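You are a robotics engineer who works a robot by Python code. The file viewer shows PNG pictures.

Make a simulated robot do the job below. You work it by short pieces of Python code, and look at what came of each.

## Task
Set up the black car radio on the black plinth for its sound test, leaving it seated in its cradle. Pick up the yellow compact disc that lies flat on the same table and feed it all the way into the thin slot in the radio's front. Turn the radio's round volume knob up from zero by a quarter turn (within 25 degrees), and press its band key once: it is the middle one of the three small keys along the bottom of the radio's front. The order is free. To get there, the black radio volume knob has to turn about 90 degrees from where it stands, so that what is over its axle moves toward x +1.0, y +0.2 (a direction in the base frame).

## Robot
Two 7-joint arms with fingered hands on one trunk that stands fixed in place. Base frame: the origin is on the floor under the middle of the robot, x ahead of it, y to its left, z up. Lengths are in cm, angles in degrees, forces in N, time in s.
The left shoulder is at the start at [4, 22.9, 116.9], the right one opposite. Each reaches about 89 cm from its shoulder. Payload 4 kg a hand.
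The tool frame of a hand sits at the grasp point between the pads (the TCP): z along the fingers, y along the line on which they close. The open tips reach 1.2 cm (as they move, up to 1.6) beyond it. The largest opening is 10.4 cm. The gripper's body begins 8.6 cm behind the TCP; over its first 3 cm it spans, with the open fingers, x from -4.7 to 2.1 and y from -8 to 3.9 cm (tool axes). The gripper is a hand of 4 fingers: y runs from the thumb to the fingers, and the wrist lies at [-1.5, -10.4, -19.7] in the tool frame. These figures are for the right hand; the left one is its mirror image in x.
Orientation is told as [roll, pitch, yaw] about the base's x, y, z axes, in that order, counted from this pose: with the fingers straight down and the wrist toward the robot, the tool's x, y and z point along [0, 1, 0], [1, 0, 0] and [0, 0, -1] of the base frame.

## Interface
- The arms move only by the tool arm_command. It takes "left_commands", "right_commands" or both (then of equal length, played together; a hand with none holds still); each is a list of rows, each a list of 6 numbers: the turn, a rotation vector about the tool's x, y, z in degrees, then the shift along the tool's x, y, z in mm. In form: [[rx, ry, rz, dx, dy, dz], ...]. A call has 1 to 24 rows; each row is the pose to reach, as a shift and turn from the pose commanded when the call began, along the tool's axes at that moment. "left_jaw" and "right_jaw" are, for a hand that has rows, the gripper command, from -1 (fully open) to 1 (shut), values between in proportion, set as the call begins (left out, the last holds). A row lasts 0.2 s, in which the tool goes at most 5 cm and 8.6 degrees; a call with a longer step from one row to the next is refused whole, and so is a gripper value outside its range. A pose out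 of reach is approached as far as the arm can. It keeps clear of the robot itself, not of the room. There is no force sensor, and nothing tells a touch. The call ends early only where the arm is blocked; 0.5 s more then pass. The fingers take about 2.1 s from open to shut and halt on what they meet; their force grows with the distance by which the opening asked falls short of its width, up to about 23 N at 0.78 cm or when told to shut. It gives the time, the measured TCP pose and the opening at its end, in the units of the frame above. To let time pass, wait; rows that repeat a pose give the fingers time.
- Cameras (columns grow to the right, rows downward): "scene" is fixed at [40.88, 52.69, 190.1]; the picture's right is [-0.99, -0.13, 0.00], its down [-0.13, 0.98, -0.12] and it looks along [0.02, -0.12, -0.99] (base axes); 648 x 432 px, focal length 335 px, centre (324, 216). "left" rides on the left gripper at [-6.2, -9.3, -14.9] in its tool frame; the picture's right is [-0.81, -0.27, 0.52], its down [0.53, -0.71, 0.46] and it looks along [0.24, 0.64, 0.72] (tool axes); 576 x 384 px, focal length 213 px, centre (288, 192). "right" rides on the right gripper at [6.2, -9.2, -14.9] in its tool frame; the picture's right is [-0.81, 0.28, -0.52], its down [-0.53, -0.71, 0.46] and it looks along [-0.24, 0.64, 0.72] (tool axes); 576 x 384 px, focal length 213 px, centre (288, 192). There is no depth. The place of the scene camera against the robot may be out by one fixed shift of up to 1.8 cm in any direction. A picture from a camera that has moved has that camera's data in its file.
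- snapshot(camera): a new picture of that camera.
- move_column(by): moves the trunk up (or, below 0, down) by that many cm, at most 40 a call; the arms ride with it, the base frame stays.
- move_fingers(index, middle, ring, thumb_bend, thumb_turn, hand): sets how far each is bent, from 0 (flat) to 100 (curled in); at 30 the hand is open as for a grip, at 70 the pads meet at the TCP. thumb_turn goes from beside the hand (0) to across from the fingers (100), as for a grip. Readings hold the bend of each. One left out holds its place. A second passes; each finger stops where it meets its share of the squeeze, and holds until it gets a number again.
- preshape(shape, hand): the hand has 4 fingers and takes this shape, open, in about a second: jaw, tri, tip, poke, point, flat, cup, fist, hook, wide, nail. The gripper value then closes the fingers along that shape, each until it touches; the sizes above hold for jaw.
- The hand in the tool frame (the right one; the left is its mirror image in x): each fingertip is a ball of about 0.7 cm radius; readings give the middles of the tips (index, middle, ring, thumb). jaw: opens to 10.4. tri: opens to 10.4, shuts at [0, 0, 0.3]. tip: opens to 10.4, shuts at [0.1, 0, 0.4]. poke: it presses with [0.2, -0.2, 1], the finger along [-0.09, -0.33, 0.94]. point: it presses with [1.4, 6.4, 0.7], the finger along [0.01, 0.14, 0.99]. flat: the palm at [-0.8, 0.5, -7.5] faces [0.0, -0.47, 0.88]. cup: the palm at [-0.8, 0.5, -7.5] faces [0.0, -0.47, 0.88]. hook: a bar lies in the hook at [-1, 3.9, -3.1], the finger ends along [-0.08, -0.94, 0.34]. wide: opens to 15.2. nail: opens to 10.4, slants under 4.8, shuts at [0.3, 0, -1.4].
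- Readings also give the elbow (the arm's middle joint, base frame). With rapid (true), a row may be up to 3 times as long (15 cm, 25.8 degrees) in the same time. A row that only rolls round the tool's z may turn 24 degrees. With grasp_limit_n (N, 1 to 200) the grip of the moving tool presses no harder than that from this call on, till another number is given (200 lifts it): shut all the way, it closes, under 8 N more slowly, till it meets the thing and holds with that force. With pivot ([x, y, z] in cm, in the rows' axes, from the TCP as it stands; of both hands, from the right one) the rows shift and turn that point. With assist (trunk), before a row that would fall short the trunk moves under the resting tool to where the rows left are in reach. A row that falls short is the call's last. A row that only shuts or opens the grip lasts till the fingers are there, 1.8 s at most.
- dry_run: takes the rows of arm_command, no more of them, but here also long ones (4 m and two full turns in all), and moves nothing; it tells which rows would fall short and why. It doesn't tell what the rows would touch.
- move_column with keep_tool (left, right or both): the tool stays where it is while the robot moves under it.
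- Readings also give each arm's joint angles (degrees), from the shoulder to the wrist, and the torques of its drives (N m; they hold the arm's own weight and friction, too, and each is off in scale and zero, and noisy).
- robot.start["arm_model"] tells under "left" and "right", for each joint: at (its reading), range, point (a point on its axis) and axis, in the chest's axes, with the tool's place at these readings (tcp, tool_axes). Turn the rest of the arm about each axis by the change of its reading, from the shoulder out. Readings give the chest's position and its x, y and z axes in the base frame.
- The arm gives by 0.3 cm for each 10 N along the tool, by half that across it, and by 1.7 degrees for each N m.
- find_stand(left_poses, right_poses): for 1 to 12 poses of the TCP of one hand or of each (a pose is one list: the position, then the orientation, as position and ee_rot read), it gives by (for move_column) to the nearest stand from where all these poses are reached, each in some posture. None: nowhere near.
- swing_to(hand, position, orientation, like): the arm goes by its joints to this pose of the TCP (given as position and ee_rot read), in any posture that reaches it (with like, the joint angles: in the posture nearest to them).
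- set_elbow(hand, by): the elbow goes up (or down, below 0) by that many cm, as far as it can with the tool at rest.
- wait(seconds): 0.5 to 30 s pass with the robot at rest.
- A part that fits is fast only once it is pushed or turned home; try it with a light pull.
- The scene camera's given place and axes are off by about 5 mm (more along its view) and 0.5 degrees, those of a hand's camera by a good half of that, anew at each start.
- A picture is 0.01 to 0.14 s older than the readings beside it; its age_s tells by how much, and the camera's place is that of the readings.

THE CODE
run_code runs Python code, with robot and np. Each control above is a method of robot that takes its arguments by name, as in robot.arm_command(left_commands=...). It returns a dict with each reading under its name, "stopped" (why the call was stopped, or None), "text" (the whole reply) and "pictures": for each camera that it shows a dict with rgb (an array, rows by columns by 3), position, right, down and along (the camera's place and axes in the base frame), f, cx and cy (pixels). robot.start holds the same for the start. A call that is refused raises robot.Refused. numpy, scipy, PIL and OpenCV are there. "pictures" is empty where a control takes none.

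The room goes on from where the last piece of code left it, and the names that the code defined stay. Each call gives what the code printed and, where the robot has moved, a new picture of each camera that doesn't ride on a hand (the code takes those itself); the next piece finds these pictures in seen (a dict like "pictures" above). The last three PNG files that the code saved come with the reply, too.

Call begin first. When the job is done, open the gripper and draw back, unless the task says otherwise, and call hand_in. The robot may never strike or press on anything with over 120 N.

Request:
begin()

```text
The code runs in /workdir/runs/start0.
clock: 0.0
left_position: [34.03, 37.97, 118.9]
left_ee_rot: [-0.1, 0.2, 0.1]
left_width: 10.35
left_shape: jaw
left_bend: [30.0, 30.0, 30.0, 30.0, 97.0]
left_fingertips: [[-0.61, 5.79, 0.34], [1.12, 5.99, 0.38], [2.8, 6.01, -0.02], [-0.05, -5.91, 0.19]]
left_joint angles: [48.2, 112.9, -10.4, 131.4, 107.9, -76.0, 35.1]
left_joint torques: [1.85, 9.34, 5.56, -4.03, -0.31, 0.56, 0.02]
left_elbow: [-3.77, 54.87, 127.67]
right_position: [37.87, 6.08, 122.74]
right_ee_rot: [-0.1, -0.1, -0.1]
right_width: 10.36
right_shape: jaw
right_bend: [30.0, 30.0, 30.0, 30.0, 97.0]
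right_fingertips: [[0.64, 5.78, 0.24], [-1.14, 5.86, 0.41], [-2.78, 5.97, 0.01], [-0.03, -5.9, 0.26]]
right_joint angles: [142.5, 12.0, -92.4, 108.8, -76.1, 86.1, -84.0]
right_joint torques: [11.95, 3.09, 5.23, -5.23, -0.63, 0.01, 0.15]
right_elbow: [24.91, -27.13, 144.25]
trunk travel left (down, up): [-37.5, 13.2]
chest position: [1.55, 0.03, 116.95]
chest axes: [[0.9999, 0.0003, -0.0132], [-0.0003, 1.0, 0.0], [0.0132, 0.0, 0.9999]]
at 0 s; pictures: scene
```

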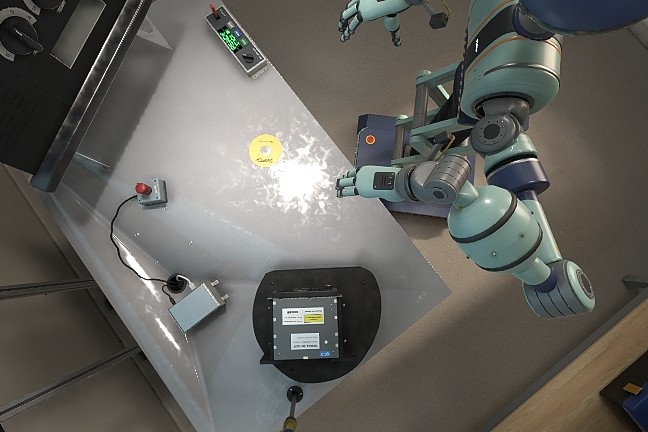

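```python
import numpy as np, cv2, json
from PIL import Image
print(robot.start.keys())
print(robot.start['arm_model'])
def save(p,name,scale=2,crop=None):
    im=Image.fromarray(p['rgb'])
    if crop: im=im.crop(crop)
    im=im.resize((int(im.width*scale),int(im.height*scale)),Image.LANCZOS)
    im.save(name)
S0=robot.snapshot(camera='scene')
print(S0['text'])
sp=S0['pictures']['scene']
print({k:v for k,v in sp.items() if k!='rgb'})
save(sp,'s.png',2.5)
L=robot.snapshot(camera='left')['pictures']['left']
R=robot.snapshot(camera='right')['pictures']['right']
save(L,'l.png');save(R,'r.png')
print({k:v for k,v in L.items() if k!='rgb'})
print({k:v for k,v in R.items() if k!='rgb'})
```

```text
dict_keys(['stopped', 'text', 'clock', 'left_position', 'left_ee_rot', 'left_width', 'left_shape', 'left_bend', 'left_fingertips', 'left_joint angles', 'left_joint torques', 'left_elbow', 'right_position', 'right_ee_rot', 'right_width', 'right_shape', 'right_bend', 'right_fingertips', 'right_joint angles', 'right_joint torques', 'right_elbow', 'trunk travel left (down, up)', 'chest position', 'chest axes', 'pictures', 'arm_model'])
{'left': {'at': [48.23, 112.91, -10.42, 131.39, 107.93, -76.03, 35.11], 'range': [[-66.0, 170.0], [-23.0, 147.0], [-147.0, 147.0], [2.0, 144.0], [-164.0, 164.0], [-115.0, 115.0], [-172.0, 172.0]], 'point': [[2.45, 15.79, 0.07], [2.45, 22.89, 0.07], [-0.58, 32.41, 2.71], [-5.32, 54.83, 10.8], [3.36, 51.46, 15.74], [19.94, 39.53, 22.3], [23.36, 39.52, 17.99]], 'axis': [[0.0, -1.0, 0.0], [0.6562, 0.0, 0.7546], [0.2937, -0.9211, -0.2555], [0.565, 0.3829, -0.7309], [-0.7727, 0.5563, -0.3058], [-0.4494, -0.8196, -0.3555], [-0.6217, 0.0011, 0.7833]], 'slides': [False, False, False, False, False, False, False], 'tcp': [30.87, 37.99, 2.85], 'tool_axes': [[-0.0014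, 1.0, -0.0026], [0.9997, 0.0015, 0.0251], [0.0251, -0.0025, -0.9997]]}, 'right': {'at': [142.52, 11.97, -92.4, 108.83, -76.1, 86.12, -83.96], 'range': [[-66.0, 170.0], [-23.0, 147.0], [-147.0, 147.0], [2.0, 144.0], [-164.0, 164.0], [-115.0, 115.0], [-172.0, 172.0]], 'point': [[2.45, -15.8, 0.07], [2.45, -22.89, 0.07], [8.5, -25.04, 8.17], [23.09, -27.07, 27.51], [24.52, -16.69, 28.7], [23.67, 4.59, 26.14], [27.1, 4.59, 21.83]], 'axis': [[0.0, -1.0, 0.0], [0.8015, 0.0, -0.5979], [0.5849, -0.2074, 0.7841], [-0.7956, 0.041, 0.6044], [-0.0398, 0.992, -0.1196], [-0.7779, -0.1058, -0.6194], [0.623, -0.0011, -0.7823]], 'slides': [False, False, False, False, False, False, False], 'tcp': [34.64, 6.07, 6.7], 'tool_axes': [[0.0001, 1.0, -0.0013], [0.9996, -0.0001, 0.0267], [0.0267, -0.0013, -0.9996]]}}
taken
{'position': array([ 40.88,  52.69, 190.1 ]), 'right': array([-0.9915, -0.1298,  0.    ]), 'down': array([-0.1288,  0.9843, -0.1203]), 'along': array([ 0.0156, -0.1193, -0.9927]), 'f': 334.7, 'cx': 324.0, 'cy': 216.0, 'age_s': 0.117}
{'position': array([ 24.75,  31.76, 133.6 ]), 'right': array([-0.2749, -0.8129, -0.5134]), 'down': array([-0.7145,  0.5301, -0.4567]), 'along': array([ 0.6434,  0.2413, -0.7265]), 'f': 212.8, 'cx': 288.0, 'cy': 192.0, 'age_s': 0.127}
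{'position': array([ 28.45,  12.27, 137.47]), 'right': array([ 0.2761, -0.809 ,  0.5189]), 'down': array([-0.7119, -0.5349, -0.4551]), 'along': array([ 0.6457, -0.2438, -0.7236]), 'f': 212.8, 'cx': 288.0, 'cy': 192.0, 'age_s': 0.12}
at 0 s; pictures: s.png, l.png, r.png
```

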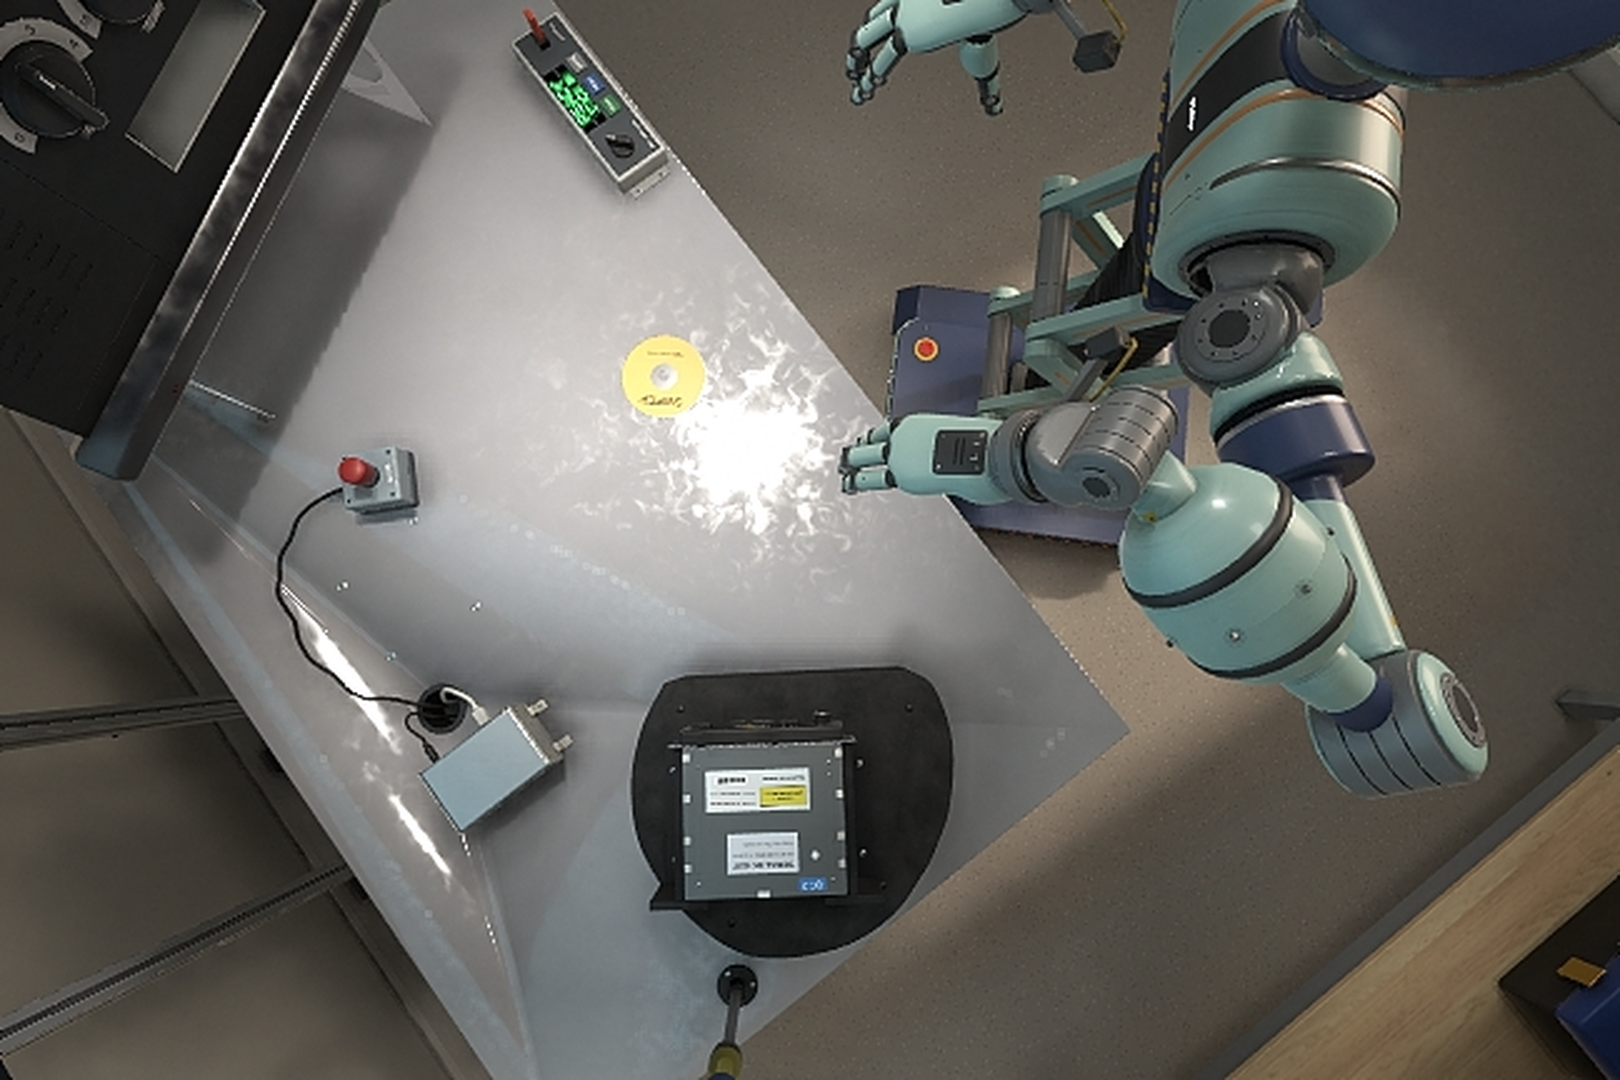

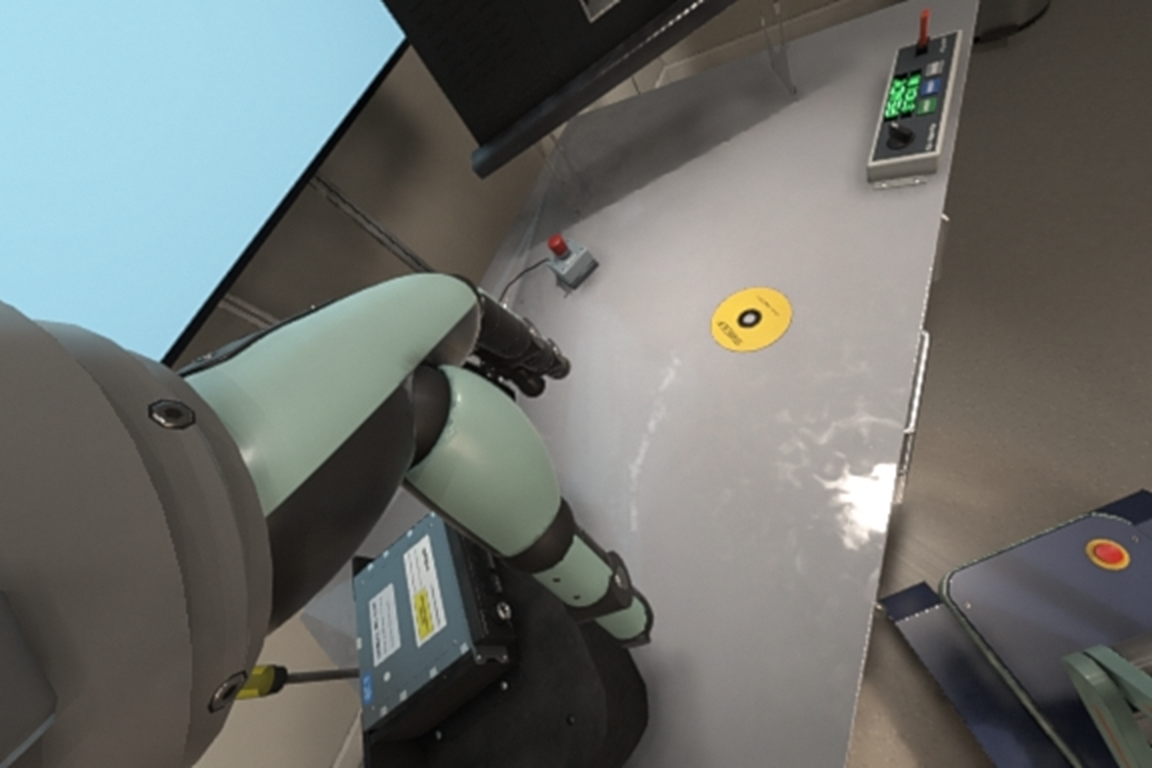

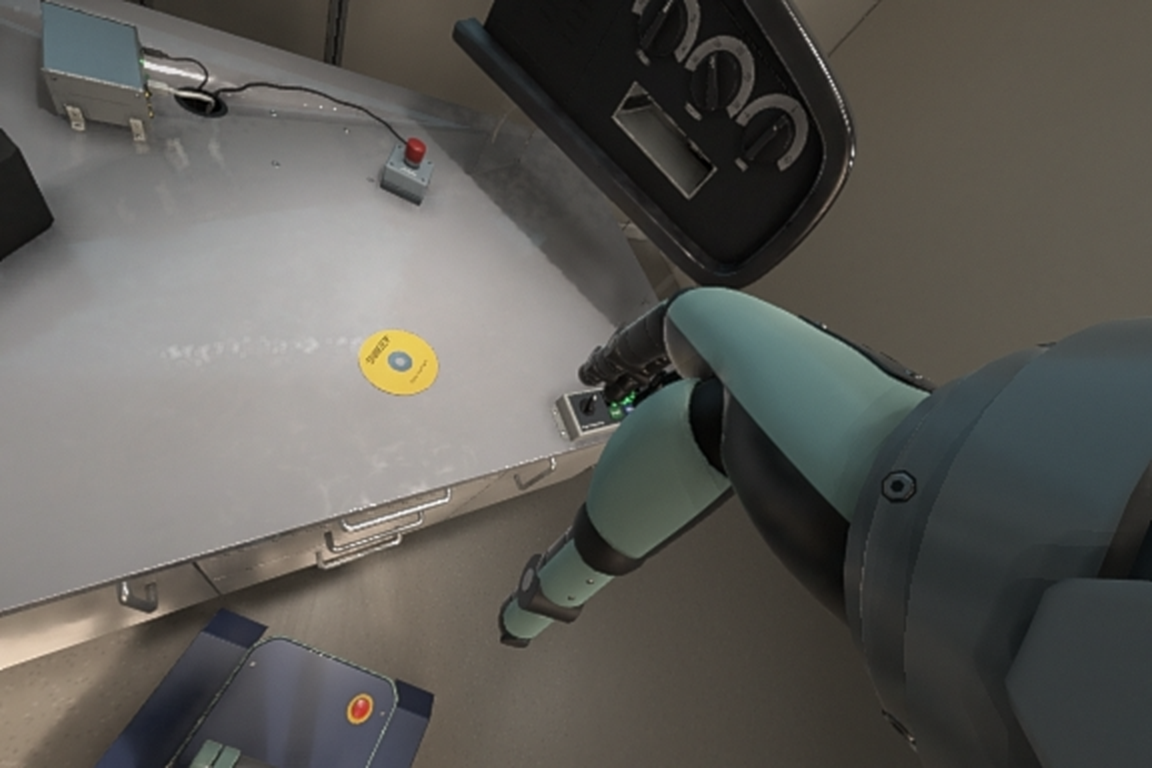

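```python
from scipy.spatial.transform import Rotation as Rot
def ray(p,u,v):
    d=np.array(p['along'])+np.array(p['right'])*(u-p['cx'])/p['f']+np.array(p['down'])*(v-p['cy'])/p['f']
    return np.array(p['position'],float),d/np.linalg.norm(d)
def tri(*obs):
    A=np.zeros((3,3));b=np.zeros(3);rs=[]
    for p,u,v in obs:
        o,d=ray(p,u,v);M=np.eye(3)-np.outer(d,d);A+=M;b+=M@o;rs.append((o,M))
    X=np.linalg.solve(A,b)
    return X,[round(float(np.linalg.norm(M@(X-o))),2) for o,M in rs]
def onz(p,u,v,z):
    o,d=ray(p,u,v);return o+d*(z-o[2])/d[2]
def proj(p,X):
    d=np.array(X,float)-np.array(p['position'])
    z=d@np.array(p['along'])
    return np.array([p['cx']+p['f']*(d@np.array(p['right']))/z,p['cy']+p['f']*(d@np.array(p['down']))/z])
np.set_printoptions(precision=2,suppress=True)
def yellow(p):
    hsv=cv2.cvtColor(p['rgb'],cv2.COLOR_RGB2HSV)
    m=((hsv[...,0]>18)&(hsv[...,0]<36)&(hsv[...,1]>90)&(hsv[...,2]>120)).astype(np.uint8)
    cs,_=cv2.findContours(m,cv2.RETR_EXTERNAL,cv2.CHAIN_APPROX_NONE)
    c=max(cs,key=cv2.contourArea)
    return c[:,0,:]
ob=[]
for p in (sp,L,R):
    c=yellow(p);e=cv2.fitEllipse(c);print(e);ob.append((p,*e[0]))
X,res=tri(*ob);print(X,res)
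print(tri(*ob[1:]))
for p in (sp,L,R):
    c=yellow(p);P=np.array([onz(p,u,v,X[2]) for u,v in c]);print(P.mean(0),np.linalg.norm(P-P.mean(0),axis=1).mean())
save(sp,'s.png',7,(230,250,400,410))
save(L,'l.png',6,(140,230,340,384))
save(sp,'s2.png',10,(235,120,295,180))
```

```text
((264.4832763671875, 148.56715393066406), (24.737369537353516, 28.422306060791016), 75.74505615234375)
((375.2515869140625, 159.38572692871094), (29.932640075683594, 41.282981872558594), 69.21484375)
((198.8982696533203, 180.93838500976562), (31.078672409057617, 39.12588119506836), 107.75248718261719)
[65.39 19.96 78.71] [1.19, 0.82, 0.56]
(array([66.04, 20.44, 77.21]), [0.29, 0.29])
[65.76 19.63 78.71] 3.9728068257961398
[65.41 20.81 78.71] 5.621761155173346
[64.95 20.06 78.71] 5.491365700462885
at 0 s; pictures: s.png, l.png, s2.png
```

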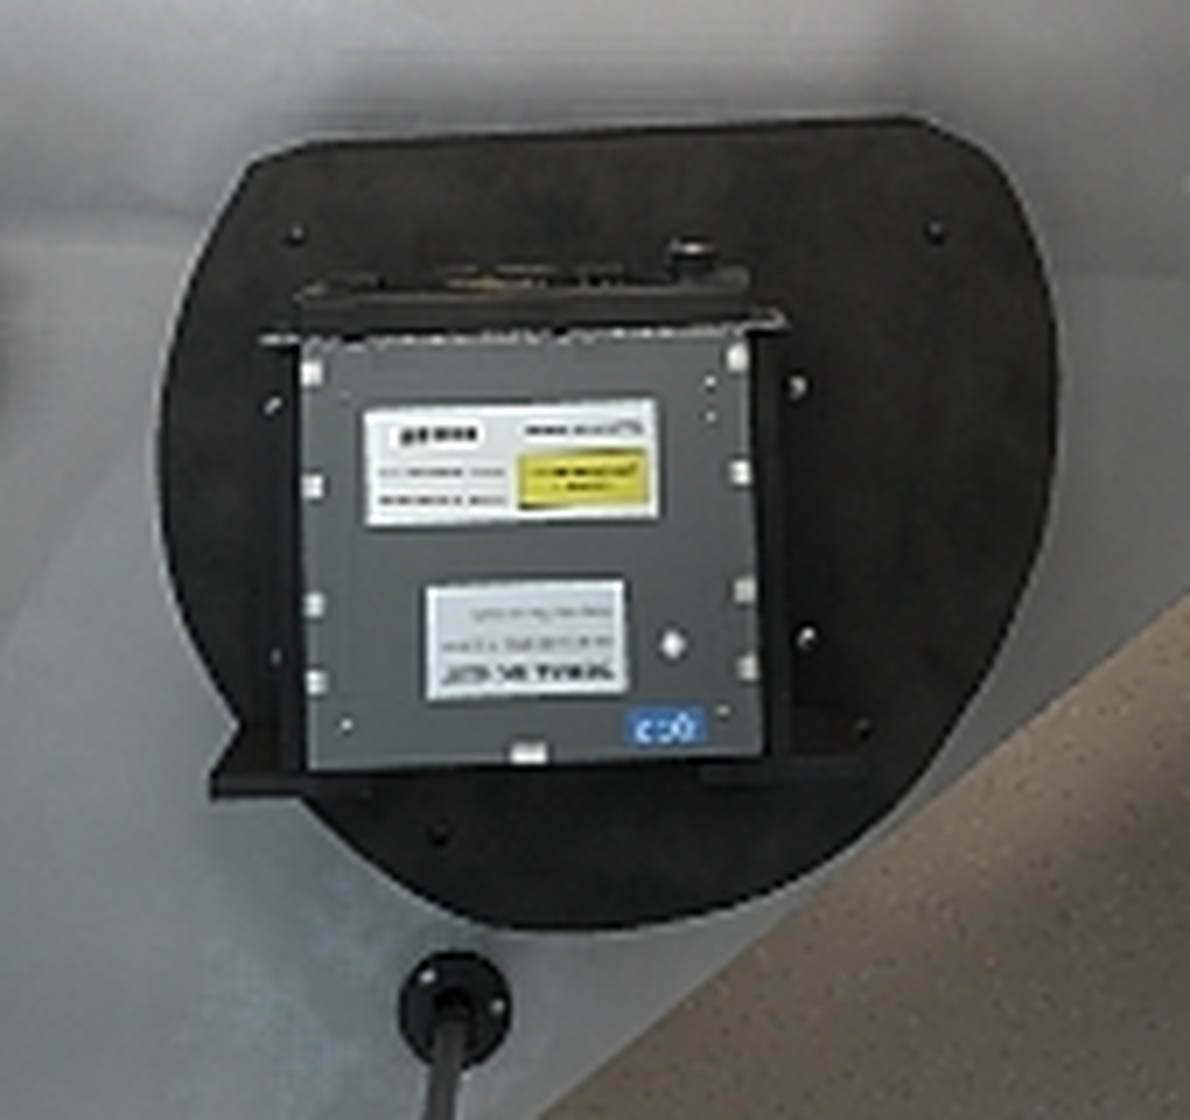

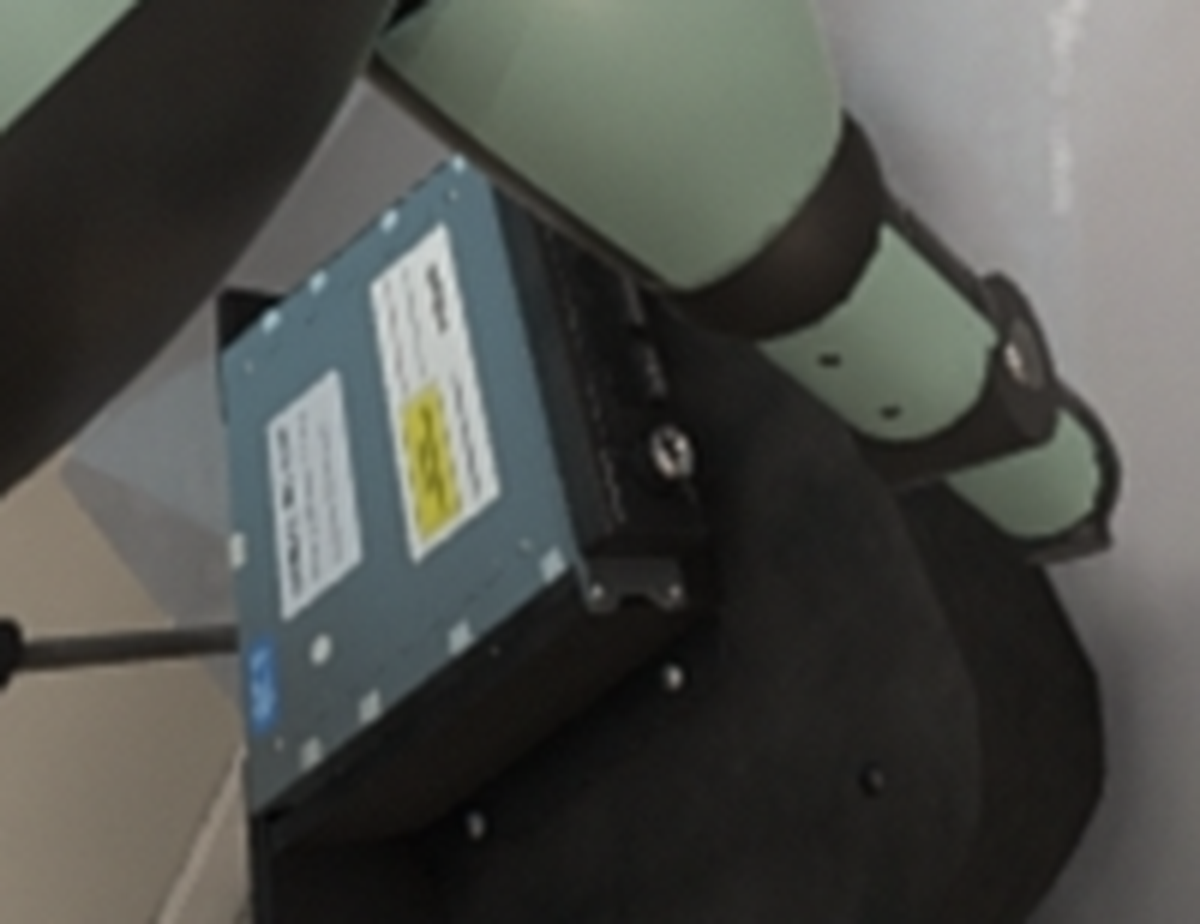

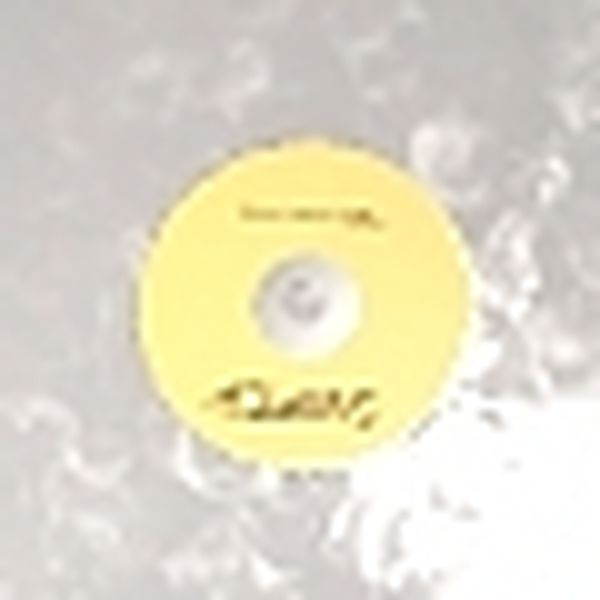

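```python
def cs(u,v): return (sp,230+(u+.5)/7-.5,250+(v+.5)/7-.5)
def cl(u,v): return (L,140+(u+.5)/6-.5,230+(v+.5)/6-.5)
for n,a,b in [('labTR',(657,400),(499,495)),('labTL',(363,409),(444,223)),('labBR',(659,516),(415,562)),('labBL',(366,526),(371,286)),('knob',(689,248),(671,450)),('screw',(936,231),(873,777)),('screw2',(798,386),(674,677)),('screw3',(808,637),(476,824)),('backcorner',(764,755),(255,812)),('frontc',(749,330),(578,562))]:
    print(n,*tri(cs(*a),cl(*b)))
print(tri((sp,265.3,149.8),ob[1],ob[2]))
for z in (73,74,75,76,77):
  for p in (L,R):
    c=yellow(p);P=np.array([onz(p,u,v,z) for u,v in c]);print(z,P.mean(0),np.linalg.norm(P-P.mean(0),axis=1).mean())
  print(onz(sp,265.3,149.8,z),np.linalg.norm(onz(sp,248.3,149.8,z)-onz(sp,282.2,149.8,z)))
for uv in [(452,293),(200,0),(265,60),(355,165),(300,418)]:
    print(uv,onz(sp,*uv,76))
```

```text
labTR [39.1  66.13 97.5 ] [0.21, 0.21]
labTL [50.18 68.1  97.25] [0.4, 0.4]
labBR [38.48 70.45 97.23] [0.17, 0.17]
labBL [49.47 72.42 97.11] [0.35, 0.35]
knob [38.56 60.45 95.28] [0.23, 0.23]
screw [28.33 58.76 90.  ] [0.11, 0.11]
screw2 [33.26 65.84 90.01] [0.15, 0.15]
screw3 [31.65 75.83 89.76] [0.09, 0.09]
backcorner [33.49 78.69 96.88] [0.03, 0.03]
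frontc [35.94 63.02 97.53] [0.18, 0.18]
(array([65.24, 20.08, 78.75]), [0.87, 0.71, 0.42])
73 [69.64 19.67 73.  ] 6.206217623807922
73 [68.49 20.82 73.  ] 6.024667712239427
[66.86 17.49 73.  ] 12.240578321920184
74 [68.9  19.87 74.  ] 6.103804791731884
74 [67.87 20.69 74.  ] 5.931218546546246
[66.64 17.79 74.  ] 12.136047337104477
75 [68.16 20.07 75.  ] 6.001391959655845
75 [67.25 20.56 75.  ] 5.8377693808530635
[66.42 18.09 75.  ] 12.03151635228877
76 [67.42 20.27 76.  ] 5.898979127579808
76 [66.63 20.42 76.  ] 5.74432021515988
[66.19 18.4  76.  ] 11.926985367473048
77 [66.68 20.47 77.  ] 5.796566295503771
77 [66.01 20.29 77.  ] 5.6508710494667005
[65.97 18.7  77.  ] 11.822454382657341
(452, 293) [-3.09 59.12 76.  ]
(200, 0) [ 98.99 -35.4   76.  ]
(265, 60) [ 71.39 -14.94  76.  ]
(355, 165) [34.25 19.75 76.  ]
(300, 418) [ 41.84 104.54  76.  ]
at 0 s; pictures: none, as the robot has not moved
```

```python
R0=np.array([[0,1,0],[1,0,0],[0,0,-1.]]).T
def e2R(e): return Rot.from_euler('xyz',e,degrees=True).as_matrix()@R0
def R2e(M): return Rot.from_matrix(M@R0.T).as_euler('xyz',degrees=True)
ST={'r':robot.start}
CMD={h:(np.array(robot.start[h+'_position'],float),e2R(robot.start[h+'_ee_rot'])) for h in('left','right')}
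def meas(h,r=None):
    r=r or ST['r'];return np.array(r[h+'_position'],float),e2R(r[h+'_ee_rot'])
def upd(r):
    ST['r']={**ST['r'],**r};return r
def sync(h=None):
    for k in([h] if h else ['left','right']): CMD[k]=meas(k)
def mkrow(h,p,M):
    p0,M0=CMD[h]
    return list(map(float,np.r_[Rot.from_matrix(M0.T@M).as_rotvec(degrees=True),10*M0.T@(np.array(p)-p0)]))
def interp(p0,M0,p,M,step=3,ang=6,nmin=1):
    rv=Rot.from_matrix(M0.T@M).as_rotvec()
    n=max(nmin,int(np.ceil(max(np.linalg.norm(p-p0)/step,np.degrees(np.linalg.norm(rv))/ang))))
    return [(p0+(p-p0)*k/n,M0@Rot.from_rotvec(rv*k/n).as_matrix()) for k in range(1,n+1)]
def show(h,r=None):
    r=r or ST['r']
    print(h,'t',r.get('clock'),'pos',r[h+'_position'],'rot',r[h+'_ee_rot'],'w',r[h+'_width'],'q',r[h+'_joint angles'],'elbow',r[h+'_elbow'],'chest',r['chest position'],'stopped',r['stopped'])
def play(h,poses,jaw=None,quiet=False,**kw):
    for i in range(0,len(poses),24):
        ch=poses[i:i+24]
        a={h+'_commands':[mkrow(h,*x) for x in ch]}
        if jaw is not None:a[h+'_jaw']=jaw
        r=upd(robot.arm_command(**a,**kw))
        pm,Mm=meas(h)
        err=np.linalg.norm(pm-ch[-1][0]);ea=np.degrees(Rot.from_matrix(Mm.T@ch[-1][1]).magnitude())
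        if r['stopped'] or err>1.0 or ea>4:
            print('!!',r['text']);sync(h);return r
        CMD[h]=(np.array(ch[-1][0],float),ch[-1][1])
    if not quiet: show(h);print('  err',pm-CMD[h][0],round(ea,2))
    return r
def go(h,p=None,M=None,step=3,ang=6,jaw=None,hold=0,**kw):
    p0,M0=CMD[h]
    p=p0 if p is None else np.array(p,float)
    M=M0 if M is None else (e2R(M) if np.ndim(M)==1 else M)
    ps=interp(p0,M0,p,M,step,ang)
    return play(h,ps+[ps[-1]]*hold,jaw,**kw)
def dry(h,*poses):
    rows=[mkrow(h,np.array(p,float),e2R(M) if np.ndim(M)==1 else M) for p,M in poses]
    r=robot.dry_run(**{h+'_commands':rows});print(r['text']);return r
def snap(c): return robot.snapshot(camera=c)['pictures'][c]
dry('left',([38,46,106],[0,-40,100]))
dry('left',([38,46,106],[0,-40,100]),([38,56,96],[0,-70,100]),([46,56,96],[0,-90,100]))
print(robot.find_stand(left_poses=[[38,46,106,0,-40,100],[38,58,95,0,-70,100]])['text'])
```

```text
left hand would fall short: row 1 (row 1: joint 4 at its end (1 is at the shoulder); short by 10.5 cm and 71.0 degrees; another posture of the arm reaches the last pose; with assist the robot looks for a place from which the rows are in reach)
left fingertips at the last pose, as now bent (base frame): [[37.7, 50.7, 109.5], [36.0, 50.6, 109.5], [34.3, 50.1, 109.8], [38.7, 41.7, 102.1]]
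left hand would fall short: row 1, 2, 3 (row 1: joint 4 at its end (1 is at the shoulder); short by 10.5 cm and 71.0 degrees; another posture of the arm reaches the last pose; with assist the robot looks for a place from which the rows are in reach)
left fingertips at the last pose, as now bent (base frame): [[46.4, 56.4, 101.8], [44.8, 56.2, 101.9], [43.2, 55.5, 102.0], [45.9, 56.2, 90.1]]
by: 0.0
at 0 s; pictures: scene
```

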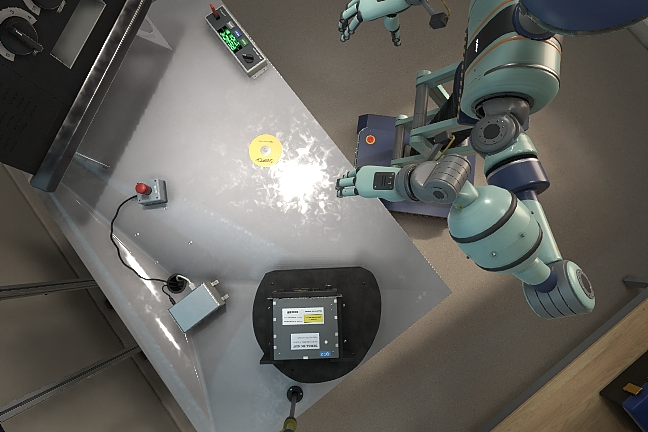

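```python
from scipy.optimize import least_squares
AM=robot.start['arm_model']
def fk(h,q,chest=None,CA=None):
    m=AM[h];Rm=np.eye(3);t=np.zeros(3);pts=[]
    for i in range(7):
        a=np.array(m['axis'][i]);a=a/np.linalg.norm(a);p=np.array(m['point'][i])
        pts.append(Rm@p+t)
        Ri=Rot.from_rotvec(a*np.radians(q[i]-m['at'][i])).as_matrix()
        t=Rm@(p-Ri@p)+t;Rm=Rm@Ri
    P=Rm@np.array(m['tcp'])+t;M=Rm@np.array(m['tool_axes']).T
    c=np.array(ST['r']['chest position'] if chest is None else chest,float);CA=np.array(ST['r']['chest axes']).T
    return c+CA@P,CA@M,np.array([c+CA@x for x in pts])
for h in('left','right'):
    P,M,pts=fk(h,robot.start[h+'_joint angles']);print(P,R2e(M),pts)
def ik(h,p,M,q0,chest=None,w=0.002):
    rg=np.array(AM[h]['range']);q0=np.clip(q0,rg[:,0]+1,rg[:,1]-1)
    def f(q):
        P,Mq,_=fk(h,q,chest)
        return np.r_[P-p,20*Rot.from_matrix(M.T@Mq).as_rotvec(),w*(q-q0)]
    s=least_squares(f,q0,bounds=(rg[:,0],rg[:,1]),max_nfev=60)
    return s.x,np.linalg.norm(s.fun[:6])
def iks(h,p,M,n=12,chest=None):
    if np.ndim(M)==1:M=e2R(M)
    rg=np.array(AM[h]['range']);rs=np.random.RandomState(0);out=[]
    for k in range(n):
        q0=np.array(ST['r'][h+'_joint angles']) if k==0 else rs.uniform(rg[:,0],rg[:,1])*0.7
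        q,e=ik(h,np.array(p,float),M,q0,chest)
        if e<0.2:
            mg=np.minimum(q-rg[:,0],rg[:,1]-q).min();_,_,pts=fk(h,q,chest)
            out.append((mg,q,pts[3],pts[5]))
    out.sort(key=lambda x:-x[0])
    for o in out: print(round(o[0]),np.round(o[1]),'el',np.round(o[2]),'wr',np.round(o[3]))
    return out
o=iks('left',[38,46,106],[0,-40,100]);print()
o=iks('left',[46,56,96],[0,-90,100]);print()
Mup=e2R([0,-90,100])@Rot.from_euler('z',180,degrees=True).as_matrix()
o=iks('left',[46,56,96],Mup);print()
o=iks('right',[46,56,96],Mup);print()
o=iks('right',[46,56,96],[0,-90,100]);print()
```

```text
[ 32.46  38.02 119.39] [-0.13 -0.71  0.07] [[  4.    15.82 116.99]
 [  3.99  22.92 116.99]
 [  1.    32.44 119.67]
 [ -3.63  54.86 127.82]
 [  5.11  51.49 132.64]
 [ 21.78  39.56 138.98]
 [ 25.14  39.55 134.62]]
[ 36.29   6.11 123.21] [-0.04 -0.75  0.02] [[  4.01 -15.77 116.99]
 [  4.01 -22.86 116.99]
 [ 10.17 -25.01 125.  ]
 [ 25.02 -27.05 144.14]
 [ 26.47 -16.67 145.32]
 [ 25.59   4.61 142.79]
 [ 28.96   4.61 138.44]]
15 [ 29.  -8.  10. 124. -94. -94.  29.] el [23. 19. 88.] wr [ 40.  25. 114.]
13 [  28.   -0.    5.  124.  -90. -102.   29.] el [23. 23. 88.] wr [ 40.  25. 114.]
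12 [  28.    1.    4.  124.  -90. -103.   29.] el [23. 24. 88.] wr [ 40.  25. 114.]
8 [ 30. -15.  14. 124. -97. -86.  30.] el [23. 15. 90.] wr [ 40.  25. 114.]
8 [  28.    4.    2.  124.   92.  107. -151.] el [23. 26. 88.] wr [ 40.  25. 114.]
4 [  28.    8.   -0.  124.  -86. -111.   29.] el [22. 28. 88.] wr [ 40.  25. 114.]
2 [  32.  -21.   19.  124. -101.  -79.   31.] el [24. 11. 91.] wr [ 40.  25. 114.]
0 [-40. 147.  18. 124. -95. 113. -18.] el [ 25.  41. 138.] wr [ 40.  25. 114.]
0 [ -40.  147.   18.  124.   85. -113.  162.] el [ 25.  41. 138.] wr [ 40.  25. 114.]
0 [ -40.  147.   18.  124.   85. -113.  162.] el [ 25.  41. 138.] wr [ 40.  25. 114.]
0 [-41. 145.  19. 124. -96. 115. -19.] el [ 25.  42. 137.] wr [ 40.  25. 114.]

26 [ 19.   3.  20.  76.  50.  79. -88.] el [18. 26. 86.] wr [48. 36. 86.]
25 [ 20.   2.  21.  76.  48.  78. -88.] el [18. 25. 86.] wr [48. 36. 86.]
23 [  17.   17.    0.   76. -111.  -92.   83.] el [16. 33. 86.] wr [48. 36. 86.]
16 [  17.   23.   -8.   76. -103.  -99.   82.] el [16. 36. 88.] wr [48. 36. 86.]
13 [  18.   27.  -13.   76.  -99. -102.   81.] el [16. 38. 88.] wr [48. 36. 86.]
10 [ 30. -13.  47.  76.  19.  67. -71.] el [23. 17. 88.] wr [48. 36. 86.]
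6 [  20.   33.  -23.   76.  -91. -109.   80.] el [17. 41. 90.] wr [48. 36. 86.]
0 [  23.   37.  -32.   76.  -84. -115.   81.] el [18. 43. 92.] wr [48. 36. 86.]
0 [ 48. -22.  80.  76. 164. -66. 133.] el [29. 13. 95.] wr [48. 36. 86.]
0 [  23.   37.  -32.   76.  -84. -115.   80.] el [18. 43. 92.] wr [48. 36. 86.]

18 [ 38.  -5.  29.  93. 109.  92.  49.] el [27. 22. 92.] wr [ 51.  37. 106.]
10 [  44.  -13.   41.   93.  -81.  -81. -133.] el [29. 17. 94.] wr [ 51.  37. 106.]
7 [  32.   11.   12.   93.  -54. -108. -123.] el [25. 30. 90.] wr [ 51.  37. 106.]
1 [ 31.  17.   5.  93. 134. 114.  63.] el [24. 33. 91.] wr [ 51.  37. 106.]
0 [ 98. -23. 119.  93.  23.  31.  79.] el [ 37.  12. 120.] wr [ 51.  37. 106.]
0 [115.  -8. 147.  93. 142. -34. -56.] el [ 36.  20. 129.] wr [ 51.  37. 106.]
0 [  78.   60.  -91.   93.   43. -115.  -52.] el [ 23.  51. 113.] wr [ 51.  37. 106.]
0 [  78.   60.  -91.   93.   43. -115.  -52.] el [ 23.  51. 113.] wr [ 51.  37. 106.]
0 [  31.   19.    4.   93.  -43. -115. -116.] el [23. 34. 91.] wr [ 51.  37. 106.]
0 [  31.   19.    4.   93.  -43. -115. -116.] el [23. 34. 91.] wr [ 51.  37. 106.]
0 [  78.   60.  -91.   93.   43. -115.  -52.] el [ 23.  51. 113.] wr [ 51.  37. 106.]
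0 [ 57. -23.  61.  93.  84.  64.  46.] el [ 32.  12. 100.] wr [ 51.  37. 106.]
at 0 s; pictures: none, as the robot has not moved
```

```python
print('dash corner',tri((sp,46,188),(L,240,85),(R,230,15)))
print('estop',tri((sp,142,188),(L,278,120),(R,207,73)))
print('panel knob',tri((sp,248,58),(L,450,67),(R,294,202)))
_fk=fk
def fk(h,q,chest=None,CA=None):
    P,M,pts=_fk(h,q,chest)
    c=np.array(ST['r']['chest position'] if chest is None else chest,float)
    T=Rot.from_rotvec([0,0.0135,0]).as_matrix();o=np.array([1.55,0,0])
    return c+T@(P-c)+o,T@M,(pts-c)@T.T+c+o
dry('right',([36,-14,122],[0,0,0]))
go('right',[36,-14,122],[0,0,0])
o=iks('left',[40,47,108],[0,-45,90])
```

```text
dash corner (array([118.25,  44.85, 100.17]), [0.79, 0.78, 0.26])
estop (array([99.44, 39.59, 87.74]), [0.61, 0.57, 0.56])
panel knob (array([75.27, -9.8 , 83.05]), [0.8, 0.62, 0.52])
every row is in reach
right fingertips at the last pose, as now bent (base frame): [[41.7, -13.4, 121.6], [41.8, -15.1, 121.5], [41.8, -16.8, 121.9], [30.0, -14.1, 121.7]]
right t 2.6 pos [35.87, -13.9, 122.02] rot [-0.1, -0.1, -0.1] w 10.36 q [143.8, 48.1, -91.8, 131.6, -75.3, 90.6, -96.7] elbow [18.84, -46.65, 137.24] chest [1.53, 0.07, 116.95] stopped None
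  err [-0.13  0.1   0.02] 0.17
13 [ 27.  -5.   8. 131. -85. -88.  23.] el [23. 20. 87.] wr [ 38.  26. 115.]
13 [  26.    6.    2.  131.  -81. -100.   25.] el [23. 27. 87.] wr [ 38.  26. 115.]
5 [ 29. -18.  16. 131. -90. -74.  23.] el [24. 13. 89.] wr [ 38.  26. 115.]
0 [ -35.  147.   15.  131.   75. -114.  159.] el [ 25.  41. 139.] wr [ 39.  26. 115.]
0 [ -35.  147.   15.  131.   75. -114.  159.] el [ 25.  41. 139.] wr [ 38.  26. 115.]
0 [ -36.  146.   16.  131. -106.  115.  -22.] el [ 25.  42. 138.] wr [ 38.  26. 115.]
0 [ 31. -23.  20. 131. -93. -68.  23.] el [24. 10. 91.] wr [ 38.  26. 115.]
at 3 s; pictures: scene
```

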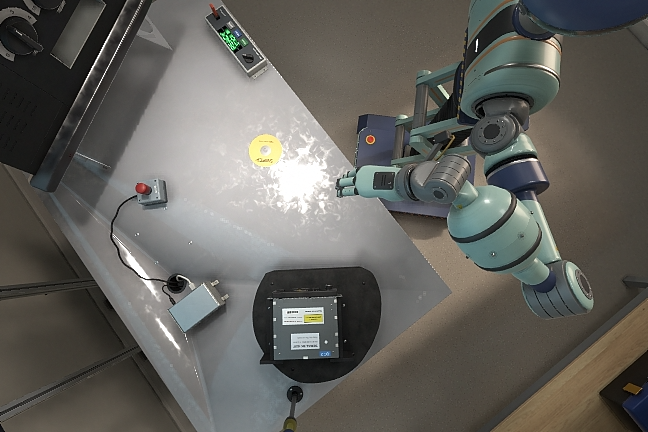

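```python
def swing(h,p,M,like=None):
    e=R2e(M) if np.ndim(M)==2 else M
    kw={} if like is None else {'like':[float(x) for x in like]}
    r=upd(robot.swing_to(hand=h,position=[float(x) for x in p],orientation=[float(x) for x in e],**kw))
    show(h)
    pm,Mm=meas(h)
    if np.linalg.norm(pm-p)<0.6: CMD[h]=(np.array(p,float),e2R(e))
    else: print(r['text']);sync(h)
    return r
q,e=ik('left',np.array([48,44,112.]),e2R([0,-45,80]),np.array([27,5,5,125,-85,-88,23.]));print(q,e)
swing('left',[48,44,112],[0,-45,80],q)
L1=snap('left');save(L1,'l.png',2.5)
```

```text
[ 36.12  -2.34   2.03 122.15 -78.64 -90.67  21.61] 0.00015342412968028828
left t 7.1 pos [48.05, 43.98, 111.94] rot [0.2, -44.8, 80.0] w 10.37 q [-38.2, 143.7, 27.2, 122.2, 63.6, -116.4, 141.2] elbow [23.62, 41.92, 137.86] chest [1.56, 0.03, 116.98] stopped None
at 7 s; pictures: scene, l.png
```

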